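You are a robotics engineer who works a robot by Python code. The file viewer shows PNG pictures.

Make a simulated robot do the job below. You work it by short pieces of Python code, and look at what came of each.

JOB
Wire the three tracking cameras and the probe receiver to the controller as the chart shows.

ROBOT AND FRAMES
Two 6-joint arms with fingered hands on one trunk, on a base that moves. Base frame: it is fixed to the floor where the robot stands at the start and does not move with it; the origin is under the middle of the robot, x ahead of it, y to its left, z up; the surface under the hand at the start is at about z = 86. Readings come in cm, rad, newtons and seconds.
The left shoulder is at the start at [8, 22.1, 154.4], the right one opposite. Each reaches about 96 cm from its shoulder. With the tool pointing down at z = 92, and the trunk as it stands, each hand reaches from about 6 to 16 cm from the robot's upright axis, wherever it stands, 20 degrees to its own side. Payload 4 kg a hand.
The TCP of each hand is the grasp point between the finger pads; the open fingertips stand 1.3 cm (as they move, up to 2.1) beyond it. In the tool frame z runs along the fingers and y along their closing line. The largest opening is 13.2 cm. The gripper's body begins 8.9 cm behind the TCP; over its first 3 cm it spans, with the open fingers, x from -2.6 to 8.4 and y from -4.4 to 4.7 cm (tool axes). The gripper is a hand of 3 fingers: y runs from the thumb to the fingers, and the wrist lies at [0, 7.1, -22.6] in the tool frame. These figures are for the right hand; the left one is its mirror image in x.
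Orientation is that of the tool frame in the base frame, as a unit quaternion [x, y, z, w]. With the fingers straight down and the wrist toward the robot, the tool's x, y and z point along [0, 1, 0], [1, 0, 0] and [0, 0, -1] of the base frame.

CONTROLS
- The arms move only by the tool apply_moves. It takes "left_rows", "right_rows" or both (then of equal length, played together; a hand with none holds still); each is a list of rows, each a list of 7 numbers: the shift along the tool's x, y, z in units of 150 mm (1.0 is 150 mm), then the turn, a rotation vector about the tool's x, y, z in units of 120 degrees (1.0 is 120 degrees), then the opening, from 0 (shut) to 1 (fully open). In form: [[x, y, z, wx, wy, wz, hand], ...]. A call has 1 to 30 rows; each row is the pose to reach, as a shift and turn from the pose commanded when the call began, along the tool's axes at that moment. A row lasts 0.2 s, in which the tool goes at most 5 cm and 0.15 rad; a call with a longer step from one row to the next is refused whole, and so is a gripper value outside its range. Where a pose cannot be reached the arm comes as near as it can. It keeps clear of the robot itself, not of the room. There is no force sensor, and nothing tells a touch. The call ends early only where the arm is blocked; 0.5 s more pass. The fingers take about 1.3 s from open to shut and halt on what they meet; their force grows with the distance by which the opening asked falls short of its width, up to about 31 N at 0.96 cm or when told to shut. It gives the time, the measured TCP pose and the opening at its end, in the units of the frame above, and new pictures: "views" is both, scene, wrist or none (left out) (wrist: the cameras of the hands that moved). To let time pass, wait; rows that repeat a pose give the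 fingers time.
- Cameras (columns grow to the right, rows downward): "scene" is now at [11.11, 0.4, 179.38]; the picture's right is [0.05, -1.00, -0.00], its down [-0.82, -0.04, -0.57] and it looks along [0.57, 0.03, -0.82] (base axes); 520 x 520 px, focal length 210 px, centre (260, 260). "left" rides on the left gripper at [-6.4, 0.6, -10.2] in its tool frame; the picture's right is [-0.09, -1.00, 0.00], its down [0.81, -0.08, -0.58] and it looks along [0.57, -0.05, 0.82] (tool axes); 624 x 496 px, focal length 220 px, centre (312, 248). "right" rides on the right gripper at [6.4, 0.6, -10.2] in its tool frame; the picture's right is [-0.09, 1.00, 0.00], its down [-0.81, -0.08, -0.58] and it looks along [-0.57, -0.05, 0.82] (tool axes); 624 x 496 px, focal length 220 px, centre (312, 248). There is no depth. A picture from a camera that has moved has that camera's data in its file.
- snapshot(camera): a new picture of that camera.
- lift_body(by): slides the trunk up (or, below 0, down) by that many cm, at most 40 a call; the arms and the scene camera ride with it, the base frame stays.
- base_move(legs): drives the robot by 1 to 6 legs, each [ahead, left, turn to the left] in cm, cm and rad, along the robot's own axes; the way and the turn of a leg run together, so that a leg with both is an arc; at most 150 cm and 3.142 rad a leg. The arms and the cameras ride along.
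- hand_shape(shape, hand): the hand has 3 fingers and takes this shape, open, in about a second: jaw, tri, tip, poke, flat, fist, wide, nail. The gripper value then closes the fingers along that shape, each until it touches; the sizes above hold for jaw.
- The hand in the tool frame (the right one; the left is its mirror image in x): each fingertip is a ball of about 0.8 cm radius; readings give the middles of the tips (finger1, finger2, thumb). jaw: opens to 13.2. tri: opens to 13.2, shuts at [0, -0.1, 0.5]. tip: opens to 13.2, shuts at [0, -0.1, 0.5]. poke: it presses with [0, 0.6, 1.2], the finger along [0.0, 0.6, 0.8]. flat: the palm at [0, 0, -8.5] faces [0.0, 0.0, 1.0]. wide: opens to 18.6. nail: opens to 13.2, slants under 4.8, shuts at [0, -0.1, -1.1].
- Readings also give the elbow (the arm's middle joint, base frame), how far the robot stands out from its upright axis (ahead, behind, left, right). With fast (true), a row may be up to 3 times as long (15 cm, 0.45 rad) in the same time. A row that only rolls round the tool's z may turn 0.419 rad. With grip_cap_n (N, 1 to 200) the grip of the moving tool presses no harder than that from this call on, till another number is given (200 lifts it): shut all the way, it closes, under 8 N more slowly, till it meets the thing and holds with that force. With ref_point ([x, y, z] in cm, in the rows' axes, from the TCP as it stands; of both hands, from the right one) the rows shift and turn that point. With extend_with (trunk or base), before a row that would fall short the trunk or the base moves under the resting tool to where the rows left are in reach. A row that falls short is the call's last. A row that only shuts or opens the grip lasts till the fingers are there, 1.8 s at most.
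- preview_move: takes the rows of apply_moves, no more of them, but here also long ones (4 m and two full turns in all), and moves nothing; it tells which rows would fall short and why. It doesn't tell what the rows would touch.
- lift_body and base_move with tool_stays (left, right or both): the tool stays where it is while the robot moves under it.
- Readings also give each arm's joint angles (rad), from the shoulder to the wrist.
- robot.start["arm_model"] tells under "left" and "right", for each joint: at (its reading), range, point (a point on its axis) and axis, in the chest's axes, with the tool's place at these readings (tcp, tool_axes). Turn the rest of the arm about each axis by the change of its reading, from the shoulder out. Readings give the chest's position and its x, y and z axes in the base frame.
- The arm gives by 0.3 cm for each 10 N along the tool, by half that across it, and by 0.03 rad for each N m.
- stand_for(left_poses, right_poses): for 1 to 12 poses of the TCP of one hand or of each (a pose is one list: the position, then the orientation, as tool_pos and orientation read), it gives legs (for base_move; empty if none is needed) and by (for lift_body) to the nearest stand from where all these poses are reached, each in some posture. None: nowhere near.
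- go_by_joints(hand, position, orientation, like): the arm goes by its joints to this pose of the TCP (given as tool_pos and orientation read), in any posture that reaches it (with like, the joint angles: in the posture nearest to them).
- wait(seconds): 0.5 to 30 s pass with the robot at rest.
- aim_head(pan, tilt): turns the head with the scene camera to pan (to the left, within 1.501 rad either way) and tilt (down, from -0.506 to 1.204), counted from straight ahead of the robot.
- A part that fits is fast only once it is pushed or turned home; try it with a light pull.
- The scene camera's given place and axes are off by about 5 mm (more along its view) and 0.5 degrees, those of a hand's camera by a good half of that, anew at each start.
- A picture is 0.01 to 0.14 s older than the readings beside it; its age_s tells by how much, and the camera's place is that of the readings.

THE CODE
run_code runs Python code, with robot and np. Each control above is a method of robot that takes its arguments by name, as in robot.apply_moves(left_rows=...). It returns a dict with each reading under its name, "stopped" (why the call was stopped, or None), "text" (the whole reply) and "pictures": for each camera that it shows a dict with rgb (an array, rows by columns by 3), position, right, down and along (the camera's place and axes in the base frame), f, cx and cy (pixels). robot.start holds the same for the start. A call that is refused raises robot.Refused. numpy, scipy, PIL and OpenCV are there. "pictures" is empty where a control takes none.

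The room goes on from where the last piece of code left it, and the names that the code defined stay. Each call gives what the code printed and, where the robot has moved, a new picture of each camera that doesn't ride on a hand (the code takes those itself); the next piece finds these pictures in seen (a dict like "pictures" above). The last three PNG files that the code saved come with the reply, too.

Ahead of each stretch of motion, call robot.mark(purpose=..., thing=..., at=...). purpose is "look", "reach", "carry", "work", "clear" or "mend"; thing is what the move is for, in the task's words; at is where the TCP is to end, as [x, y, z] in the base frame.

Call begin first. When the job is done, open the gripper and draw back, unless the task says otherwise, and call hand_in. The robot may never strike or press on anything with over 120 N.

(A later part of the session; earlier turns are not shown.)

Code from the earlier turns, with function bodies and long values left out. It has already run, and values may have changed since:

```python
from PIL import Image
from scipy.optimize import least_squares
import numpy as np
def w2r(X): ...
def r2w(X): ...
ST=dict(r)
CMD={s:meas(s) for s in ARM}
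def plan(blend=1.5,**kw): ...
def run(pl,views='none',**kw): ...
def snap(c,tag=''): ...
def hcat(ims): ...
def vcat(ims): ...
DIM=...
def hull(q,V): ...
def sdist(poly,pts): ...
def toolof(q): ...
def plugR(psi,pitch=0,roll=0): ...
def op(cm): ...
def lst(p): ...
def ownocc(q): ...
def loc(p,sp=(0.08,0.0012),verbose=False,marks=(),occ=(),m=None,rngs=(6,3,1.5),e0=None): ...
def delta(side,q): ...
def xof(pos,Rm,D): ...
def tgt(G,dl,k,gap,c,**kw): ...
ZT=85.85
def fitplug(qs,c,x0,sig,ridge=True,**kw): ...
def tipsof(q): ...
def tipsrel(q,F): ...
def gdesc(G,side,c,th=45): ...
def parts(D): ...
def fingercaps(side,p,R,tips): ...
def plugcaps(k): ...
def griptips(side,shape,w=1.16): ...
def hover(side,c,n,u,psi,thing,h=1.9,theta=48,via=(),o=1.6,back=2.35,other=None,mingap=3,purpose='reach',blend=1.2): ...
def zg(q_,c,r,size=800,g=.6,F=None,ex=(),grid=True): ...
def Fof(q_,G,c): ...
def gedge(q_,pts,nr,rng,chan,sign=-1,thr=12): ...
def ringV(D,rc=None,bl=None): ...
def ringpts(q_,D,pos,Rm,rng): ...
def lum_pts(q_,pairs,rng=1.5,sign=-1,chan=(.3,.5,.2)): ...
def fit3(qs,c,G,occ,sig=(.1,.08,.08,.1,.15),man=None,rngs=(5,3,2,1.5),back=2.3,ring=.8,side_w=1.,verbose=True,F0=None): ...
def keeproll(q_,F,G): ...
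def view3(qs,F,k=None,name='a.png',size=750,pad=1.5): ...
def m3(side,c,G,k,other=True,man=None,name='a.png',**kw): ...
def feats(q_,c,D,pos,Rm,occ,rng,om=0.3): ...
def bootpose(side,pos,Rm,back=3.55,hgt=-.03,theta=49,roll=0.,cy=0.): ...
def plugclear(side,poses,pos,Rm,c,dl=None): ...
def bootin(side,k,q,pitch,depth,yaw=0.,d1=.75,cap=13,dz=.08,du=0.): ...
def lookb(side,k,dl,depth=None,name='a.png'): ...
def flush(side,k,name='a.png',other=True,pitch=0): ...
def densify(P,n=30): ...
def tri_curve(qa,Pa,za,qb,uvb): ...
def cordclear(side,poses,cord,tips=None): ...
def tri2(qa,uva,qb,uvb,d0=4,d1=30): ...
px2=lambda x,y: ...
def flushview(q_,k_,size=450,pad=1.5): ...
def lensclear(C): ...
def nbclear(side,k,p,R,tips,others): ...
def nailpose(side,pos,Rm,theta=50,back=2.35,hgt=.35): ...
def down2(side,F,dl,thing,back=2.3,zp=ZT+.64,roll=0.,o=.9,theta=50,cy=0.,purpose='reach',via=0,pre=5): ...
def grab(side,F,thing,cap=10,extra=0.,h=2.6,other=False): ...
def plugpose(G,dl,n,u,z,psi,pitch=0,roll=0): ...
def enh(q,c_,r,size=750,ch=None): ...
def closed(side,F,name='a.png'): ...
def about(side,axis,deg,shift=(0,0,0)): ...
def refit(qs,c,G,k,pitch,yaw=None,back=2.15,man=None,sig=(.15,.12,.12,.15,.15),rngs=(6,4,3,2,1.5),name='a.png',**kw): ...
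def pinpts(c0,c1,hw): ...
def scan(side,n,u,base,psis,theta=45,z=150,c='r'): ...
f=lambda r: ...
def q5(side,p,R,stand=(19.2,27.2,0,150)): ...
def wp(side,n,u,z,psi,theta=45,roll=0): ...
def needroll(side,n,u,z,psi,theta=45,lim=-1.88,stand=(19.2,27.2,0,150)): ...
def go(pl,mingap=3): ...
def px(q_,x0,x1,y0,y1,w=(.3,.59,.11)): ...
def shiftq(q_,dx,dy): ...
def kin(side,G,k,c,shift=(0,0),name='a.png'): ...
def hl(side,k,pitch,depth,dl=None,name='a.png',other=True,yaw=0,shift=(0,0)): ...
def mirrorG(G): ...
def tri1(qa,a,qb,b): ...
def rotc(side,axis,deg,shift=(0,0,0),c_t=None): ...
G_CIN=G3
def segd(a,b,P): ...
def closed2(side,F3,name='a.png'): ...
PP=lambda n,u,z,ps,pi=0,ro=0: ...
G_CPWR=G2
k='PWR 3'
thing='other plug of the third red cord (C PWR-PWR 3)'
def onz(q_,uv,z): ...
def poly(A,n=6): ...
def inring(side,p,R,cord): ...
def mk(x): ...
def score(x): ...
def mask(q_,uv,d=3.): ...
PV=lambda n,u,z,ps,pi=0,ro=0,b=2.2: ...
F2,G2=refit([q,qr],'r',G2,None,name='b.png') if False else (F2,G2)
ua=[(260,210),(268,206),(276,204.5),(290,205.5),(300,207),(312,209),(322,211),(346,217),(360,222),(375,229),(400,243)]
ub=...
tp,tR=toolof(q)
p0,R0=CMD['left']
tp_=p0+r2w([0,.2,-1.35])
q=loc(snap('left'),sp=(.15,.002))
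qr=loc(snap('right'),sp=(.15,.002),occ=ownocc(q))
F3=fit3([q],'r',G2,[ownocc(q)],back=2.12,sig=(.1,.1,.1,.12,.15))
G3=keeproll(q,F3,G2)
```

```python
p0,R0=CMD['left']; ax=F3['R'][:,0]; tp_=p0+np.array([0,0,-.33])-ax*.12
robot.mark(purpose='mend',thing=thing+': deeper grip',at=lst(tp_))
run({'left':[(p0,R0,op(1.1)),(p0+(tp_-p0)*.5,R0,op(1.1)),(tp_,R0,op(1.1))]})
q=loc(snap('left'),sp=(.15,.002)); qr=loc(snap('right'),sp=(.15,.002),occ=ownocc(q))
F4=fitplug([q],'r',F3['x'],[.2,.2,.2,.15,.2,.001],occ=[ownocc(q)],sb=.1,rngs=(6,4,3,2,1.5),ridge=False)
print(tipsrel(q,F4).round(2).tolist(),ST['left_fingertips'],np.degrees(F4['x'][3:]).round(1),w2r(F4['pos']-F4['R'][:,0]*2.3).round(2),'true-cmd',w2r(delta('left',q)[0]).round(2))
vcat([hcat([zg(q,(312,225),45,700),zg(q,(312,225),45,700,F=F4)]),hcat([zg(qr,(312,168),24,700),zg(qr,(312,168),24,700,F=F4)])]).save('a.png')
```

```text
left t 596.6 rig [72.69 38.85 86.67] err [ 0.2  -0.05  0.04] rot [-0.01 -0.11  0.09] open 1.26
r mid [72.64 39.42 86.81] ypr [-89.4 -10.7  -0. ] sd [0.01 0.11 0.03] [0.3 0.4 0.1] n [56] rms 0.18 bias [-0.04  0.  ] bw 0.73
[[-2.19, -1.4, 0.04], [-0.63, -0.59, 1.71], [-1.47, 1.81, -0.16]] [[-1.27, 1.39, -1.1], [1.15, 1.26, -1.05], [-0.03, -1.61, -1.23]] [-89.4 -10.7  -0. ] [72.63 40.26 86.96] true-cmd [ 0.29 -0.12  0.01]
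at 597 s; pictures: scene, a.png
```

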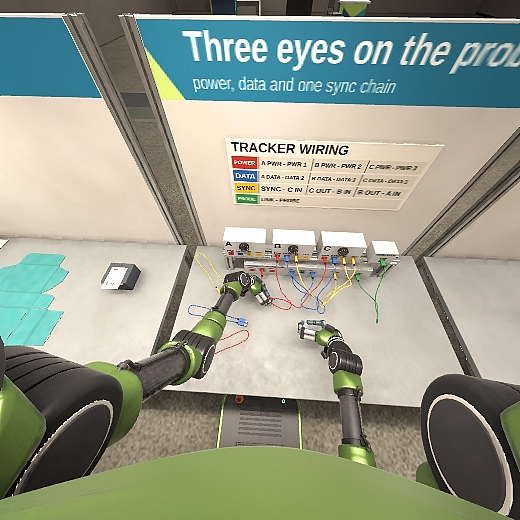

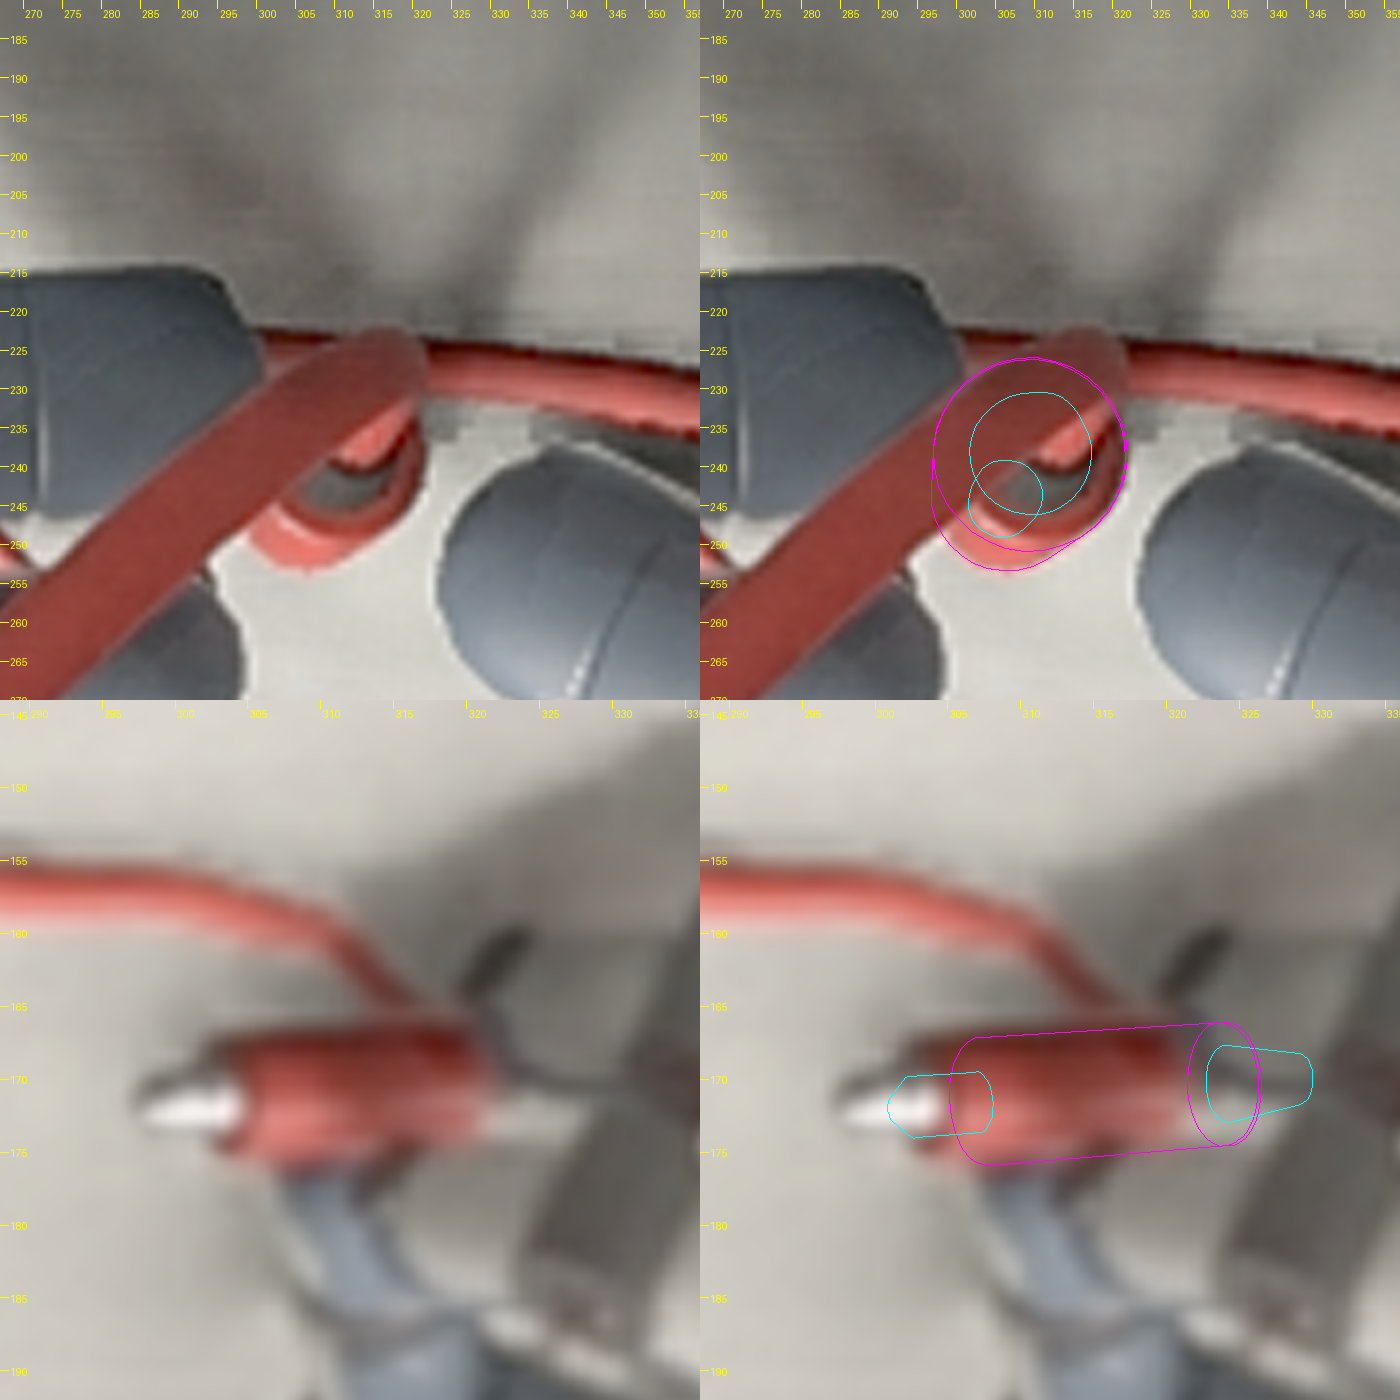

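```python
q=loc(snap('left'),sp=(.15,.002)); qr=loc(snap('right'),sp=(.15,.002),occ=ownocc(q))
piv=r2w([72.63,39.75,86.85]); Rm=plugR(np.radians(-89.5),np.radians(-9)); F0=dict(pos=piv+Rm[:,0]*2.3,R=Rm,D=DIM['r'],c='r'); F0['x']=xof(F0['pos'],Rm,DIM['r'])
vcat([hcat([zg(q,(312,238),25,700),zg(q,(312,238),25,700,F=F0)]),hcat([zg(qr,(310,170),20,700),zg(qr,(310,170),20,700,F=F0)])]).save('a.png')
```

```text
at 597 s; pictures: a.png
```

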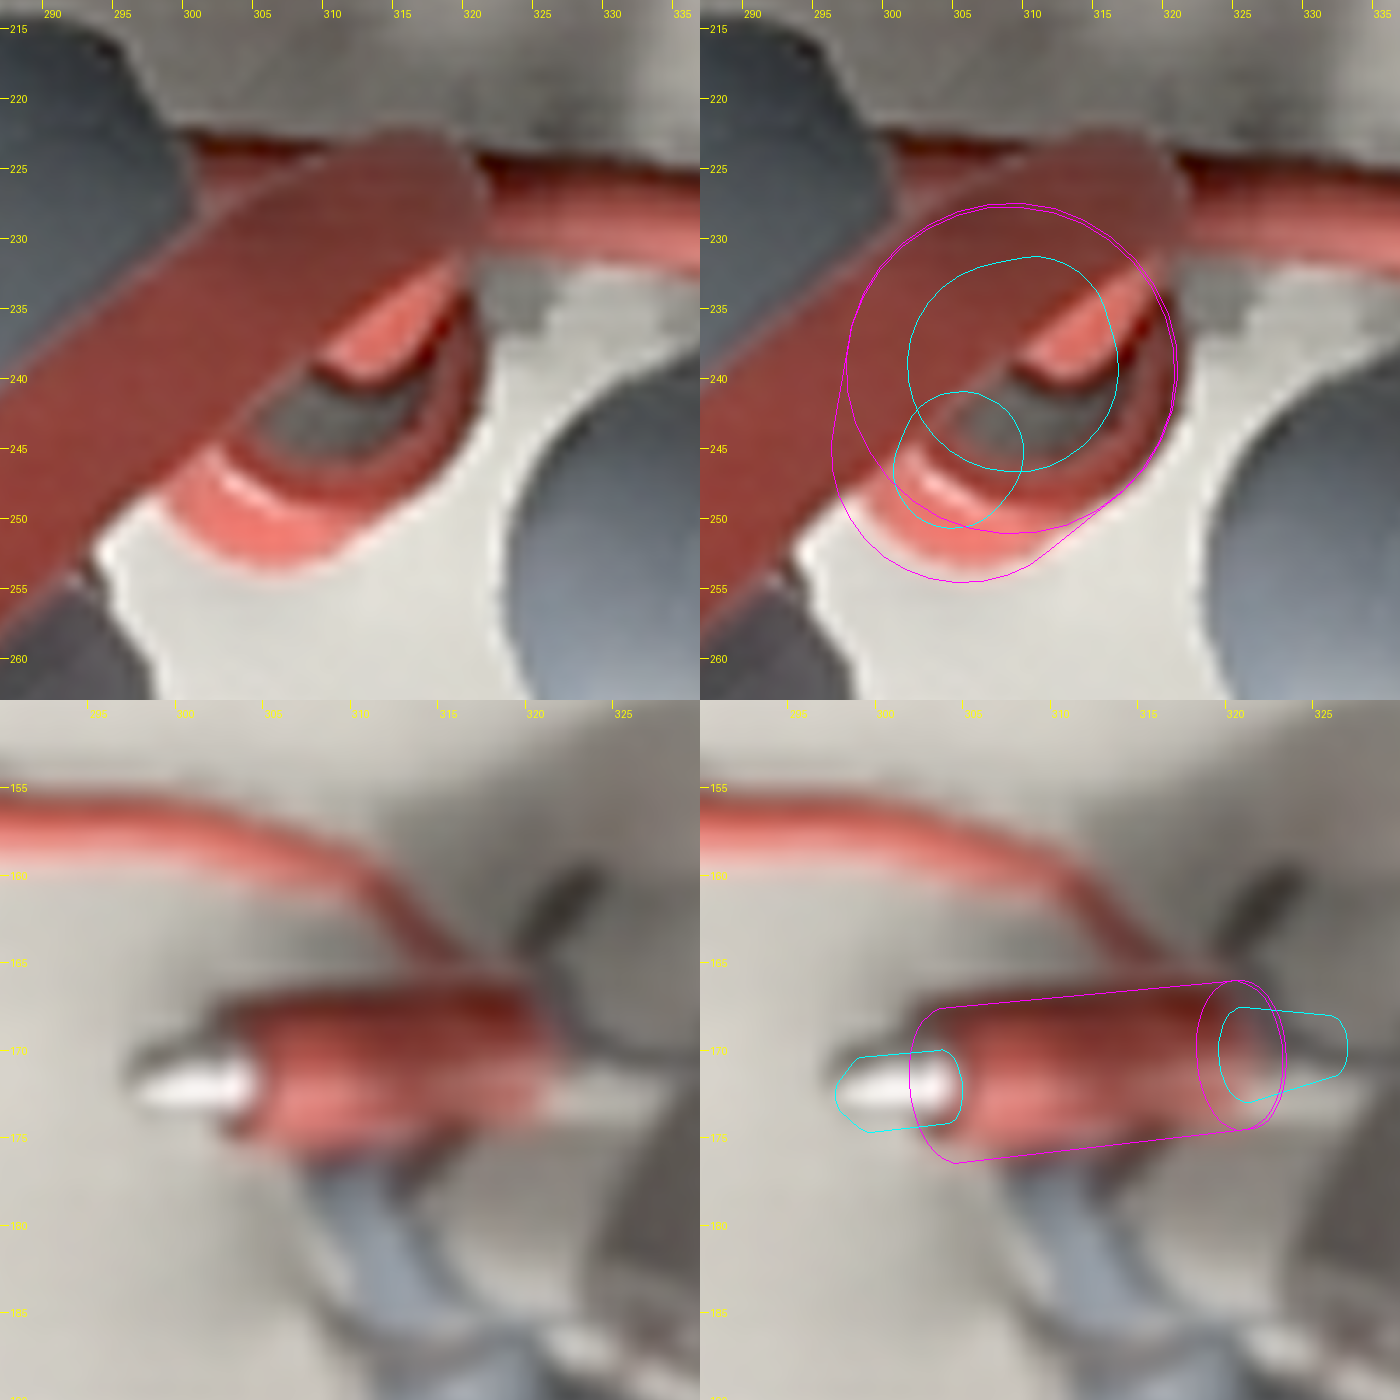

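```python
mk=[mask(q,[(280,242),(312,221),(323,222),(323,232),(308,240),(295,252),(280,262)])]
oc=ownocc(q)
man=[(0,'body',[(322,238),(321,243),(318,247.3),(312.5,251.3),(308,253.4),(304,253.4),(300,251),(298.5,248.5)],.4),(0,'rear',[(302,245.5),(305,248.3),(309,249.7),(313,249.6)],.5),(1,'nose',[(297.2,171.5)],.5)]
print(list(parts(DIM['r']).keys()))
F4=fit3([q,qr],'r',G3,[oc+mk,oc+ownocc(qr)],F0=F0,back=2.3,man=man,sig=(.15,.25,.12,.1,.1),rngs=(2,1.5),ring=0)
print(tipsrel(q,F4).round(2).tolist(),ST['left_fingertips'],np.degrees(F4['x'][3:]).round(1),w2r(F4['pos']-F4['R'][:,0]*2.3).round(2)); view3([q,qr],F4)
```

```text
['body', 'nose', 'boot', 'cord', 'rear']
pivot shift [ 0.03 -0.05 -0.07] yaw,pitch [-89.7  -9.4] tip sd [0.006 0.046 0.015] n [62, 24] rms 0.33
[[-2.77, -1.45, 0.12], [-1.17, -0.62, 1.75], [-2.08, 1.76, -0.1]] [[-1.27, 1.39, -1.1], [1.15, 1.26, -1.05], [-0.03, -1.61, -1.23]] [-89.7  -9.4   0. ] [72.66 39.7  86.78]
at 597 s; pictures: a.png
```

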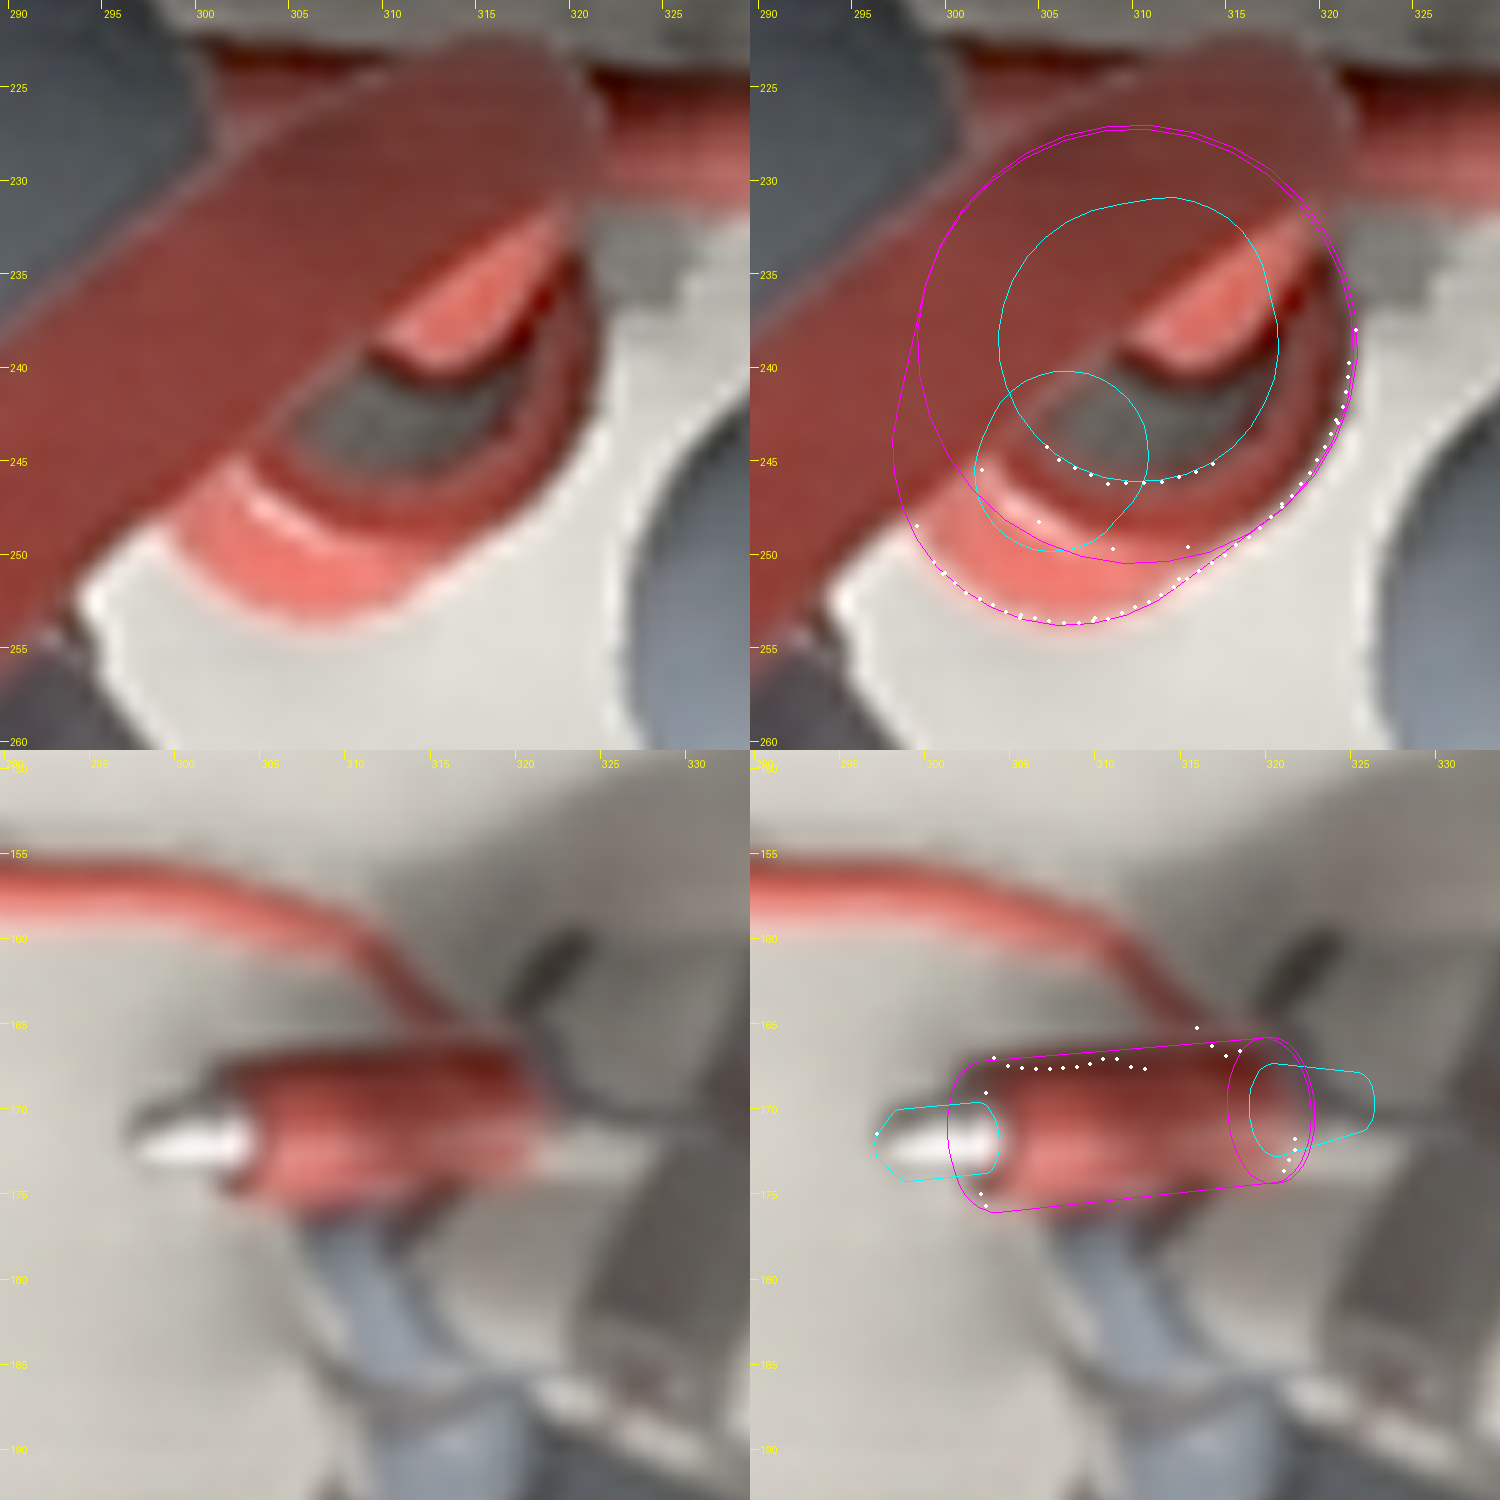

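```python
p0,R0=CMD['left']; tp_=p0+F4['R']@np.array([.14,-.12,-.04])
robot.mark(purpose='mend',thing=thing+': deeper grip',at=lst(tp_))
run({'left':[(tp_,R0,op(1.1)),(tp_,R0,0.)]},grip_cap_n=6)
q=loc(snap('left'),sp=(.15,.002)); qr=loc(snap('right'),sp=(.15,.002),occ=ownocc(q))
F0=dict(F4); oc=ownocc(q)
F5=fit3([q,qr],'r',G3,[oc,oc+ownocc(qr)],F0=F0,back=2.3,sig=(.15,.2,.12,.15,.15),rngs=(5,3,2,1.5)); G5=keeproll(q,F5,G3)
print(*gdesc(G5,'left','r'),tipsrel(q,F5).round(2).tolist(),ST['left_fingertips'],np.degrees(F5['x'][3:]).round(1),w2r(F5['pos']-F5['R'][:,0]*2.3).round(2)); view3([q,qr],F5,pad=2)
```

```text
left t 598.1 rig [72.48 38.85 86.55] err [ 0.11  0.08 -0.02] rot [-0.01 -0.11  0.09] open 0.16
pivot shift [-0.02  0.01  0.04] yaw,pitch [-91.5  -8.4] tip sd [0.015 0.044 0.023] n [34, 29] rms 0.67
front face from pinch [ 2.16  0.62 -0.13] yaw,pitch,roll [16.2 -6.   3.9] [[-2.47, -1.4, -0.08], [-1.11, -0.03, 1.48], [-1.9, 1.01, 0.07]] [[-1.17, 1.24, -0.98], [1.22, 0.63, -1.18], [0.07, -0.85, -1.21]] [-91.5  -8.4   0. ] [72.64 39.71 86.82]
at 598 s; pictures: scene, a.png
```

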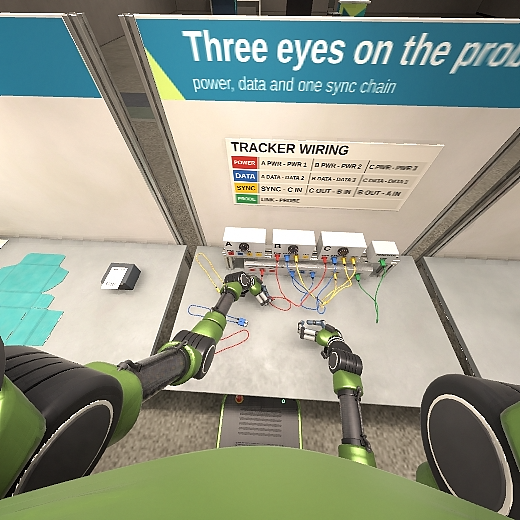

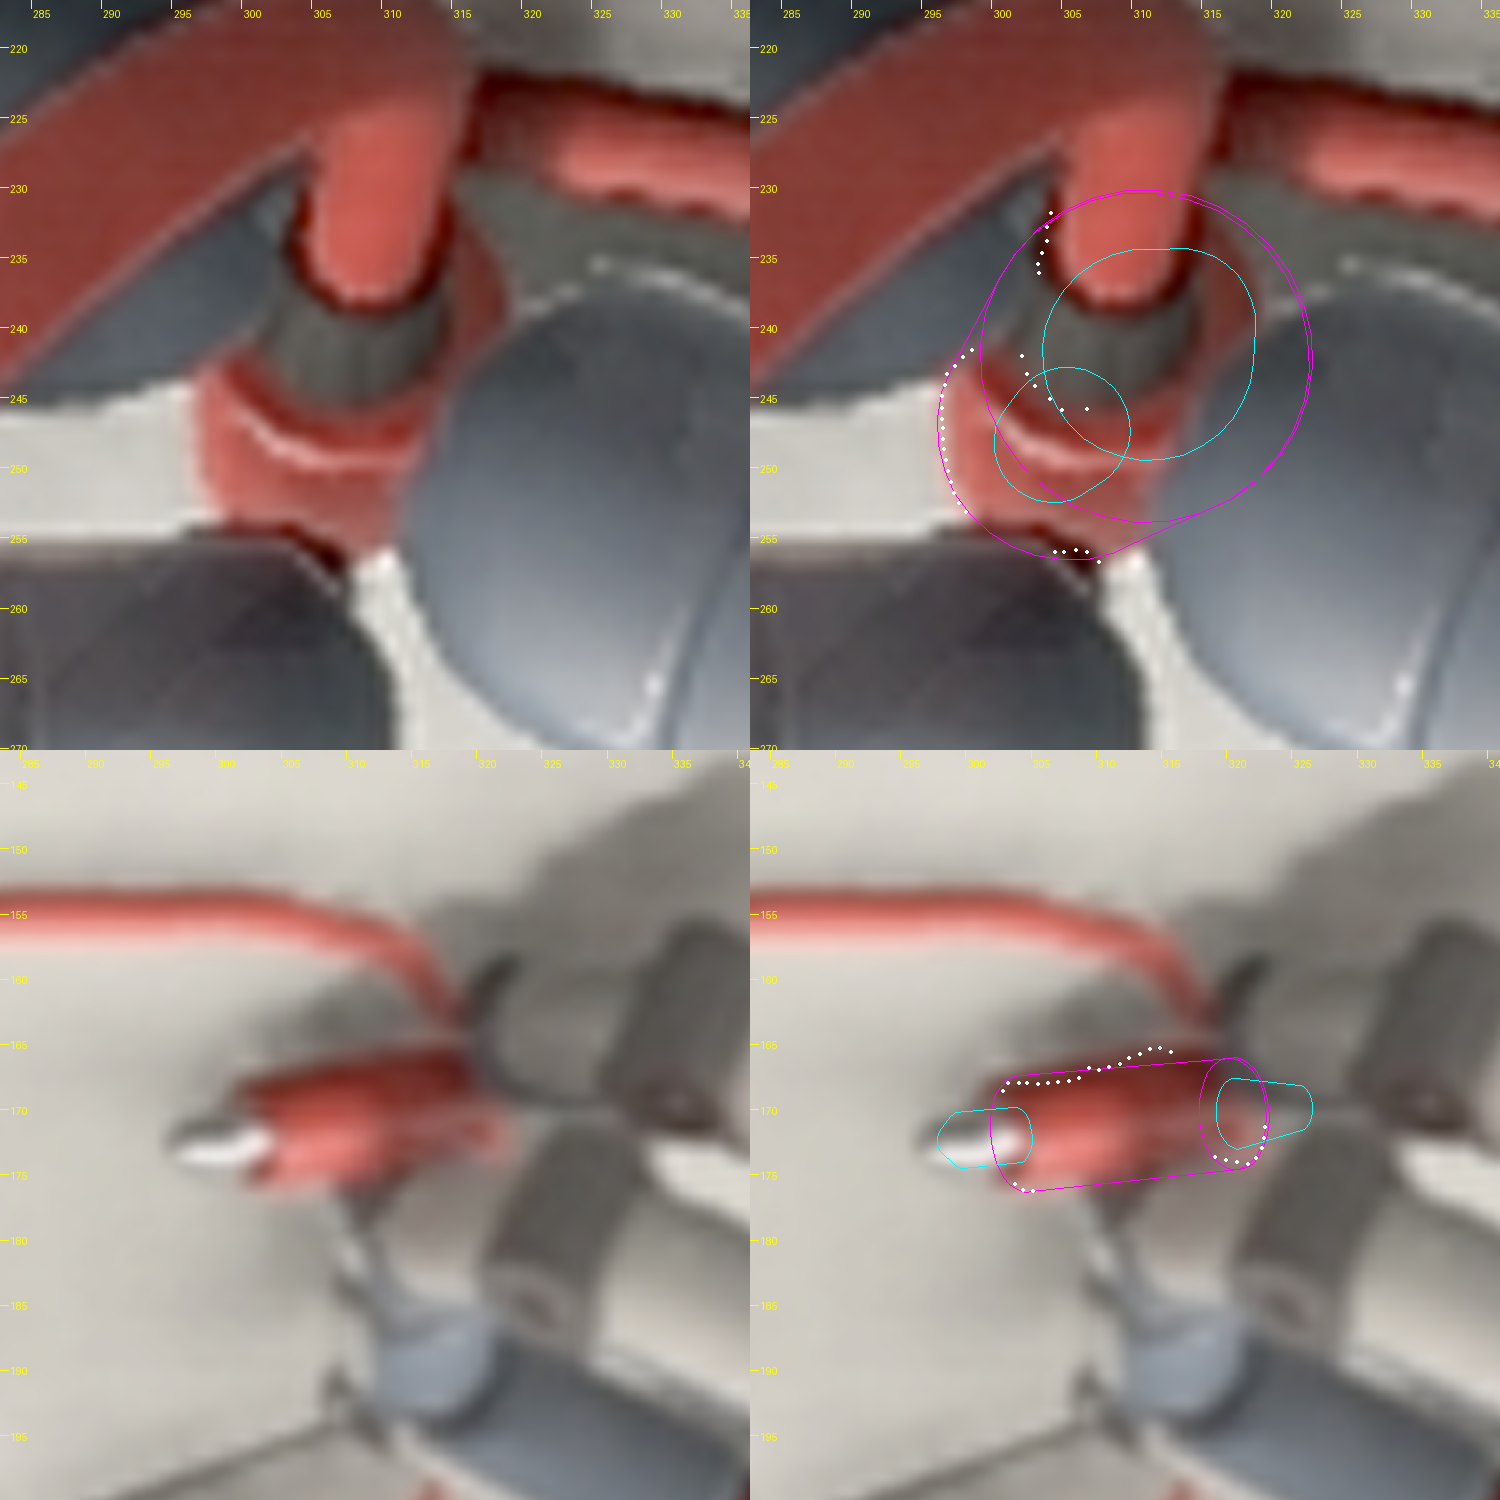

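```python
def manfit(qs,F0,man,back=2.3,sig=(.2,.3,.2,.2,.2)):
    c=F0['c']; D=DIM[c]; piv=w2r(F0['pos']-F0['R'][:,0]*back); x0=np.r_[piv,F0['x'][3:5]]; sg=np.array(sig)
    def un(x): Rm=plugR(x[3],x[4]); return r2w(x[:3])+Rm[:,0]*back,Rm
    def f_(y):
        pos,Rm=un(x0+y*sg); V={kk:v@Rm.T+pos for kk,v in parts(D).items()}; V['ring']=ringV(D)@Rm.T+pos
        return np.concatenate([sdist(hull(qs[i],V[kk]),np.array(e,float))/s_ for i,kk,e,s_ in man]+[y])
    so=least_squares(f_,np.zeros(5),loss='soft_l1'); pos,Rm=un(x0+so.x*sg); print('res',so.fun[:-5].round(1))
    return dict(pos=pos,R=Rm,D=D,c=c,x=xof(pos,Rm,D),E=[np.array([p for m in man if m[0]==i for p in m[2]],float).reshape(-1,2) for i in range(len(qs))])
man=[(0,'body',[(296.6,245),(296.6,249),(298,253),(308,257),(319,237.5),(317.5,233.5)],.4),(0,'rear',[(299,245.5),(302,248.5),(306,250),(311,250)],.6),(0,'ring',[(300.8,241.5),(303,244.8),(308,246.3),(313,244.3),(315.3,239)],.4),(1,'nose',[(295.8,172.5)],.5),(1,'body',[(303,168),(308,167),(313,166),(303,176.5),(307,176.3),(301,170)],.6)]
F5=manfit([q,qr],F5,man); G5=keeproll(q,F5,G3)
print(*gdesc(G5,'left','r'),tipsrel(q,F5).round(2).tolist(),ST['left_fingertips'],np.degrees(F5['x'][3:]).round(1),w2r(F5['pos']-F5['R'][:,0]*2.3).round(2)); view3([q,qr],F5,pad=2)
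print(gdesc(G_CIN,'left','y'),gdesc(mirrorG(G_CPWR),'left','r'))
```

```text
res [ 0.6 -0.   0.5  0.9 -0.3  3.2 -1.9 -4.3 -6.5 -7.1 15.9 12.9  6.7  1.6  2.9  0.8 -0.7  0.3  1.3 -0.   0.2 -0.5]
front face from pinch [ 2.36  0.72 -0.16] yaw,pitch,roll [18.1 -7.   4.1] [[-2.73, -1.35, -0.13], [-1.36, -0.03, 1.46], [-2.08, 1.04, 0.04]] [[-1.17, 1.24, -0.98], [1.22, 0.63, -1.18], [0.07, -0.85, -1.21]] [-89.7  -9.5   0. ] [72.6  39.49 86.83]
('front face from pinch', array([2.76, 0.86, 0.33]), 'yaw,pitch,roll', array([19. , 12.5,  2.9])) ('front face from pinch', array([ 2.75,  0.73, -0.12]), 'yaw,pitch,roll', array([20.2, -3.3,  2. ]))
at 598 s; pictures: a.png
```

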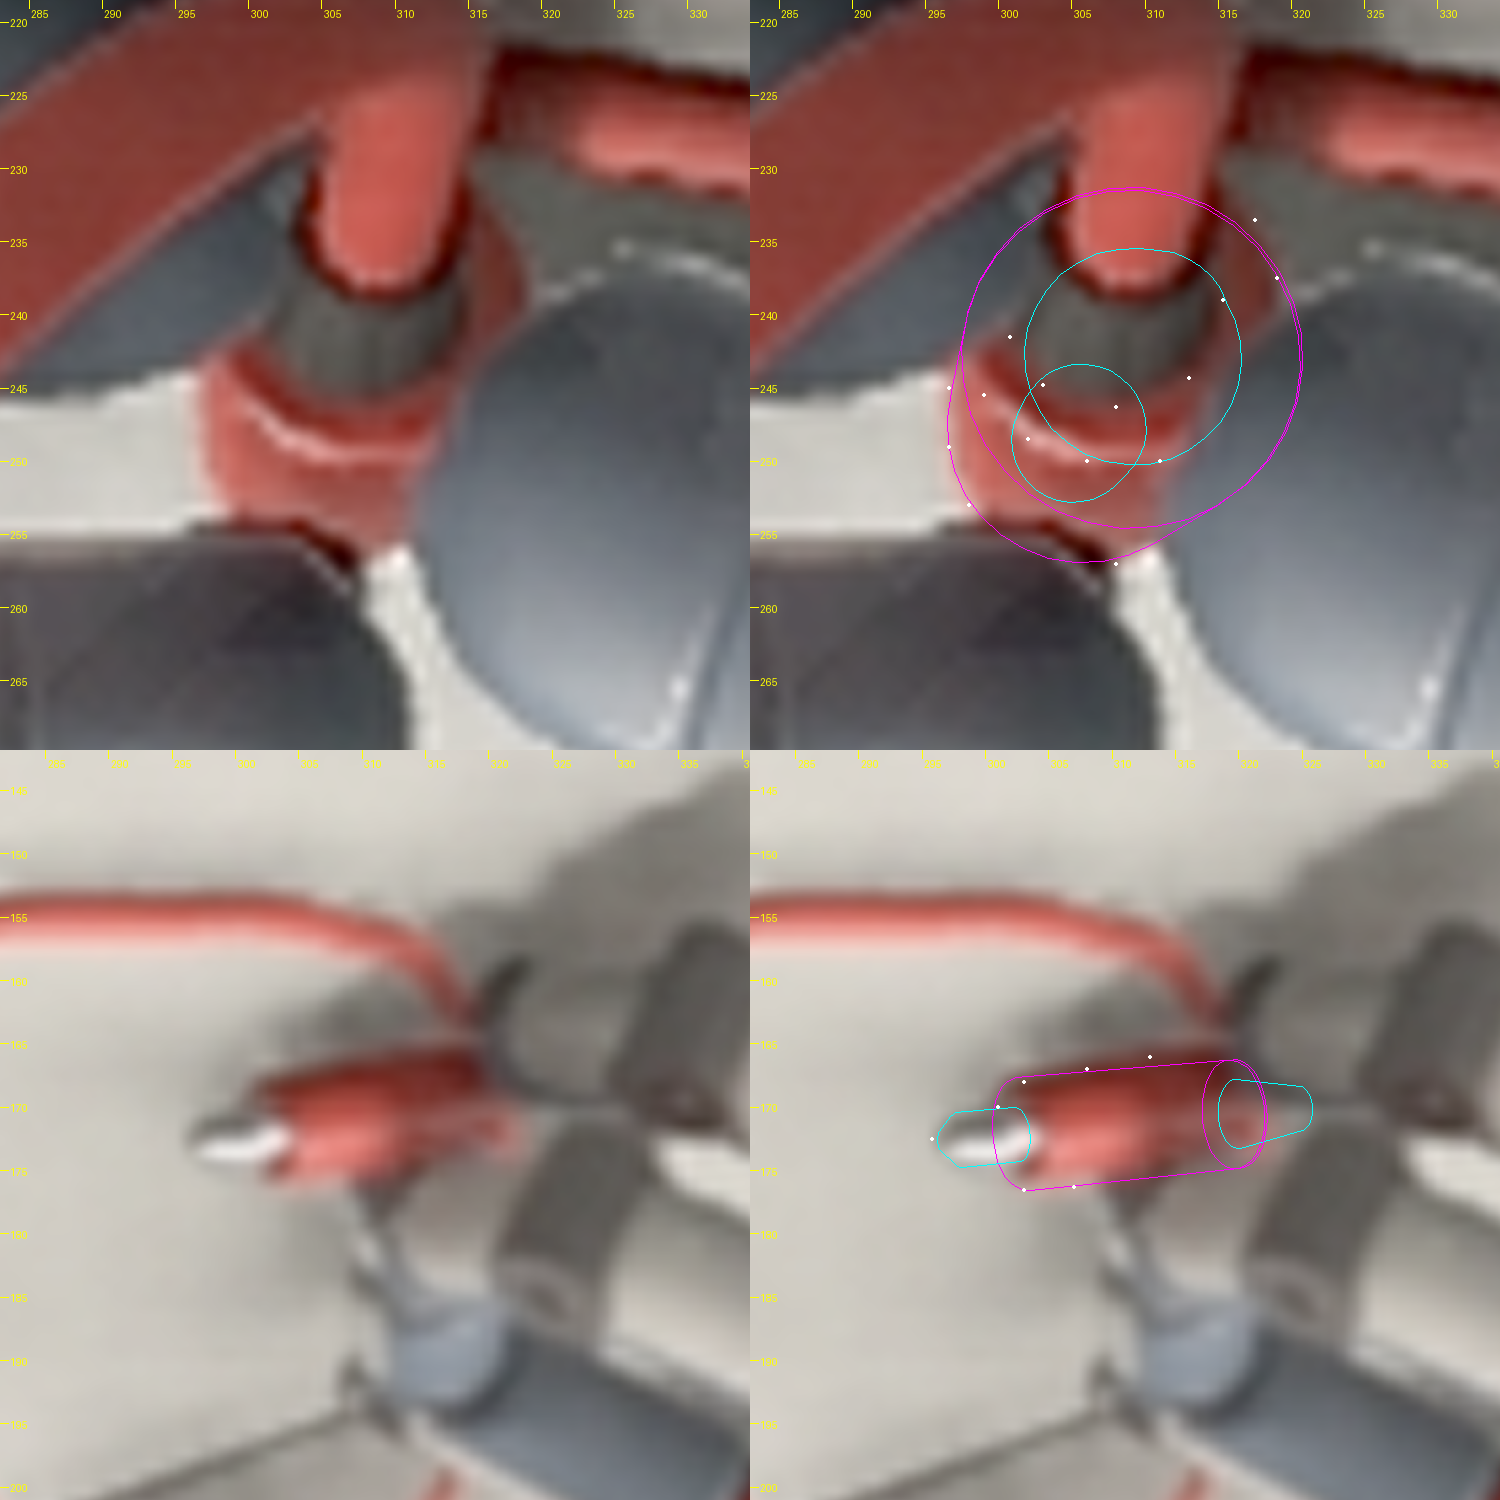

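```python
man=[(0,'body',[(296.6,245),(296.6,249),(298,253),(308,257),(319,237.5),(317.5,233.5)],.4),(0,'ring',[(299,245.5),(302,248.5),(306,250),(311,250)],.6),(0,'boot',[(300.8,241.5),(303,244.8),(308,246.3),(313,244.3),(315.3,239)],.4),(1,'nose',[(295.8,172.5)],.5),(1,'body',[(303,168),(308,167),(313,166),(303,176.5),(307,176.3),(301,170)],.6)]
F5=manfit([q,qr],F5,man); G5=keeproll(q,F5,G3)
print(*gdesc(G5,'left','r'),tipsrel(q,F5).round(2).tolist(),ST['left_fingertips'],np.degrees(F5['x'][3:]).round(1),w2r(F5['pos']-F5['R'][:,0]*2.3).round(2)); view3([q,qr],F5,pad=2)
```

```text
res [ 0.1  0.3  0.8  0.7  0.9  3.3 13.8 13.3 12.3 11.6  0.1 -3.7 -8.  -5.6  0.8  0.8 -0.6  0.2  1.1 -0.   0.2 -0.4]
front face from pinch [ 2.34  0.73 -0.16] yaw,pitch,roll [19.5 -6.7  4.1] [[-2.75, -1.29, -0.13], [-1.34, -0.02, 1.46], [-2.04, 1.08, 0.05]] [[-1.17, 1.24, -0.98], [1.22, 0.63, -1.18], [0.07, -0.85, -1.21]] [-88.3  -9.3   0. ] [72.56 39.5  86.82]
at 598 s; pictures: a.png
```

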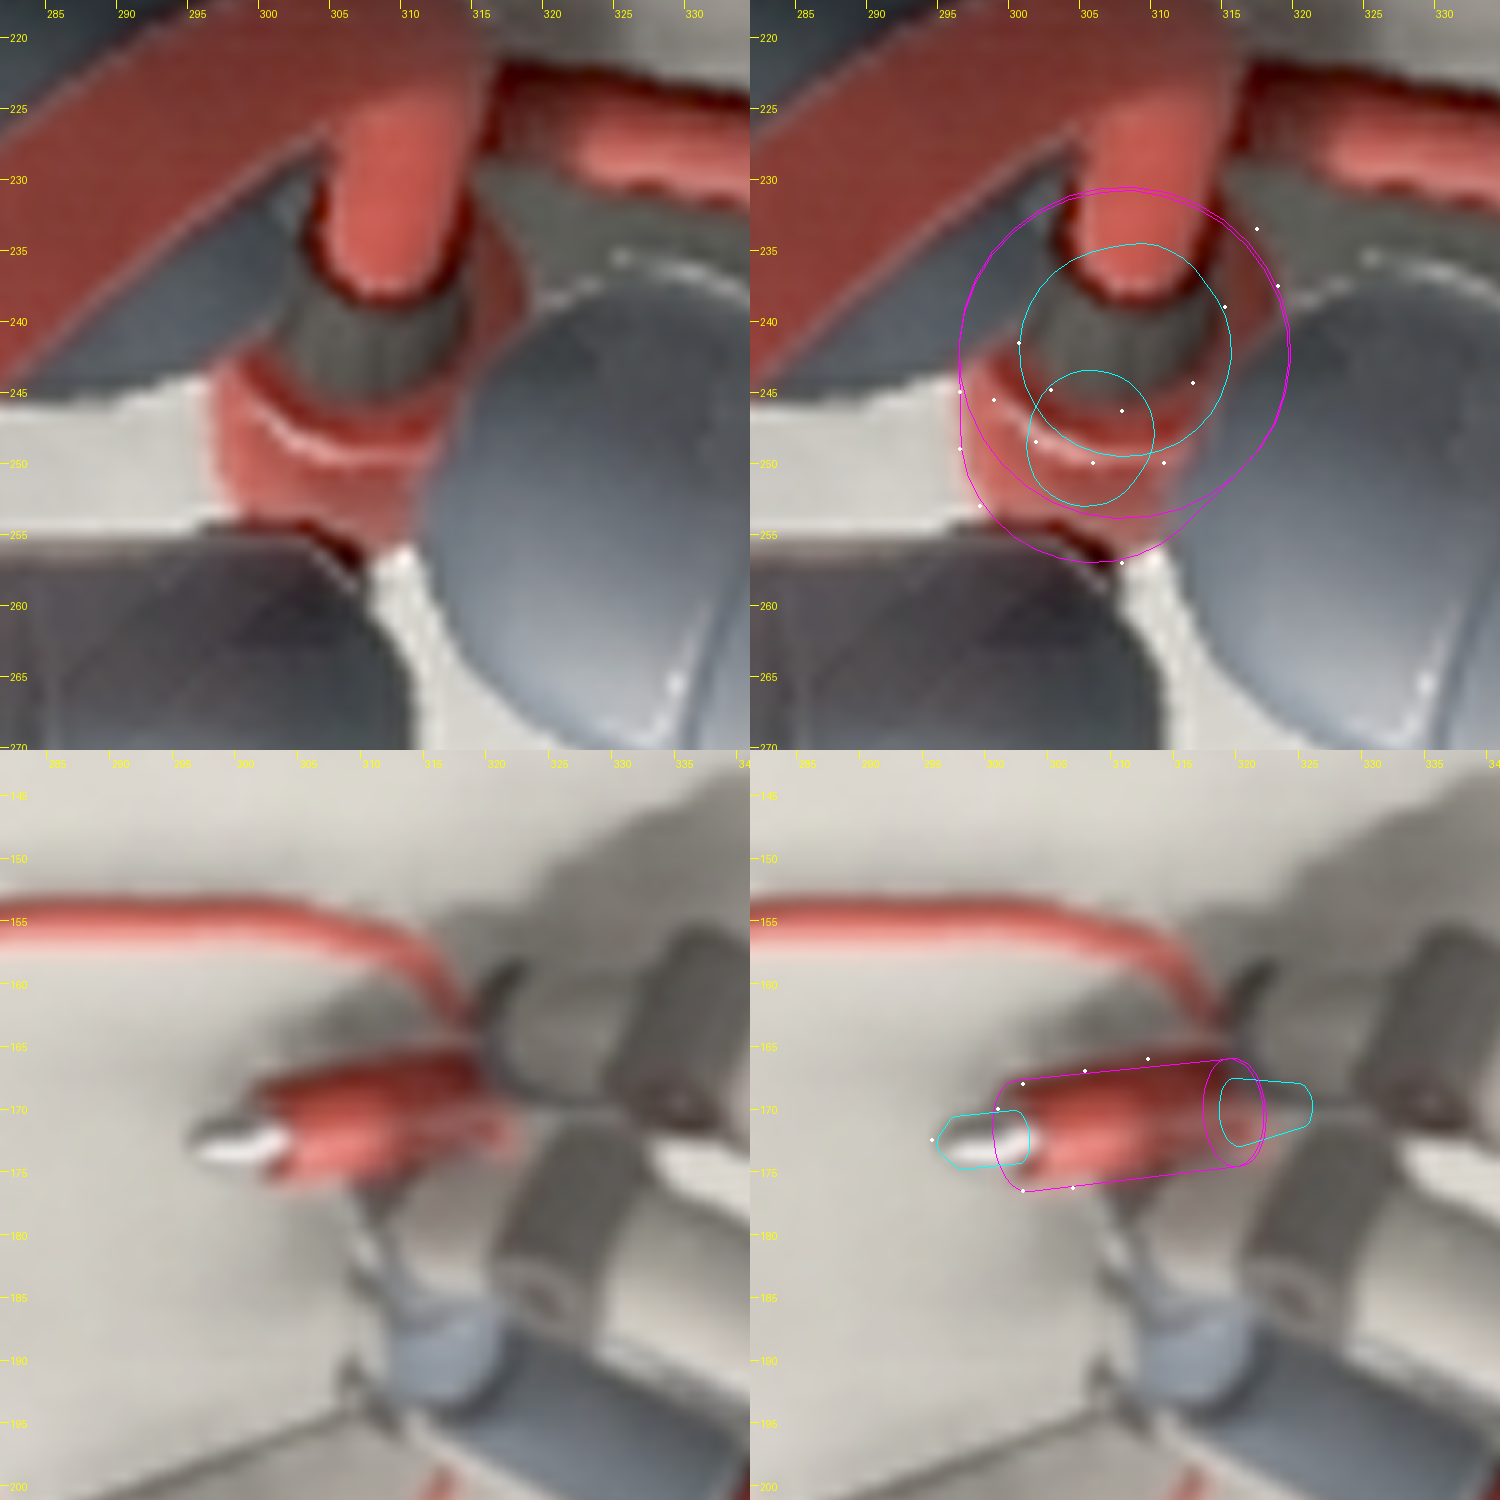

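```python
man=[(0,'body',[(296.6,245),(296.6,249),(298,253),(308,257),(319,237.5),(317.5,233.5)],.4),(0,'rear',[(299,245.5),(302,248.5),(306,250),(311,250)],.6),(0,'boot',[(300.8,241.5),(303,244.8),(308,246.3),(313,244.3),(315.3,239)],.4),(0,'ring',[(303.8,234),(305.3,237.2),(308.5,238.6),(312.3,237),(313.8,233)],.6),(1,'nose',[(295.8,172.5)],.5),(1,'body',[(303,168),(308,167),(313,166),(303,176.5),(307,176.3),(301,170)],.6)]
F5=manfit([q,qr],F5,man); G5=keeproll(q,F5,G3)
print(*gdesc(G5,'left','r'),tipsrel(q,F5).round(2).tolist(),ST['left_fingertips'],np.degrees(F5['x'][3:]).round(1),w2r(F5['pos']-F5['R'][:,0]*2.3).round(2)); view3([q,qr],F5,pad=2)
```

```text
res [-0.3  0.1  0.1  0.  -0.3 -0.2 -1.2 -0.9 -0.9 -0.4  0.2  0.6  0.   0.   0.2  2.3  1.   0.4  0.9  2.9  1.  -0.5 -0.3 -0.1 -0.2  0.4 -0.7]
front face from pinch [ 2.36  0.74 -0.14] yaw,pitch,roll [21.2 -3.5  3.8] [[-2.82, -1.21, -0.0], [-1.28, 0.01, 1.51], [-2.03, 1.13, 0.15]] [[-1.17, 1.24, -0.98], [1.22, 0.63, -1.18], [0.07, -0.85, -1.21]] [-86.4  -6.2  -0. ] [72.49 39.49 86.72]
at 598 s; pictures: a.png
```

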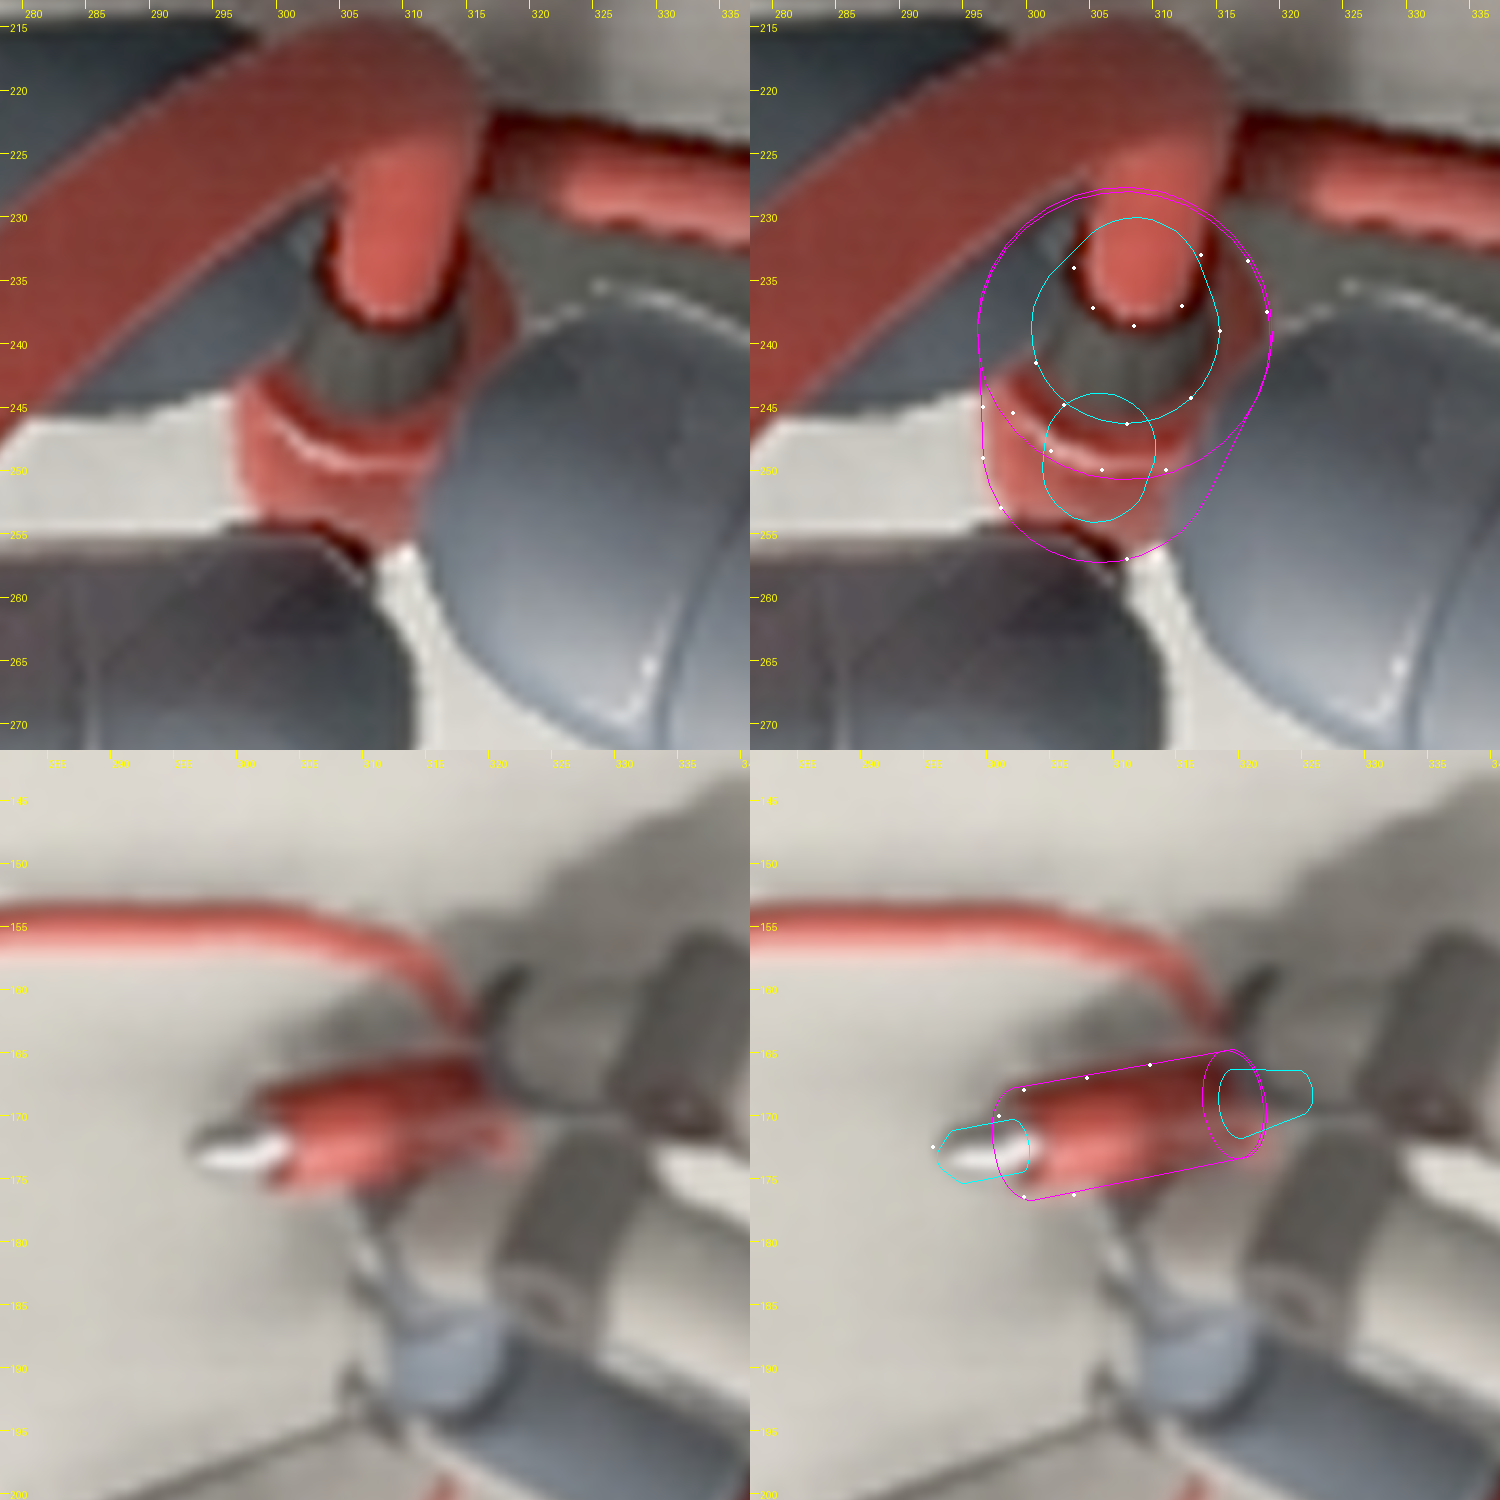

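```python
hcat([Image.fromarray(q['rgb']).resize((936,744)),zg(qr,(300,230),130,744)]).save('a.png')
dl=delta('left',q)
for ro in (0,5,10,15,20):
    p,R=tgt(G5,dl,k,-DIM['r']['nl'],'r',roll=np.radians(ro))
    print(ro,f(nbclear('left',k,p+dl[0],dl[1]@R,ST['left_fingertips'],['PWR 2','DATA 1'])))
```

```text
0 [-0.47, 0.42, 11.5]
5 [-0.06, 0.42, 11.43]
10 [0.33, 0.42, 11.31]
15 [0.66, 0.42, 11.17]
20 [0.98, 0.42, 11.08]
at 598 s; pictures: a.png
```

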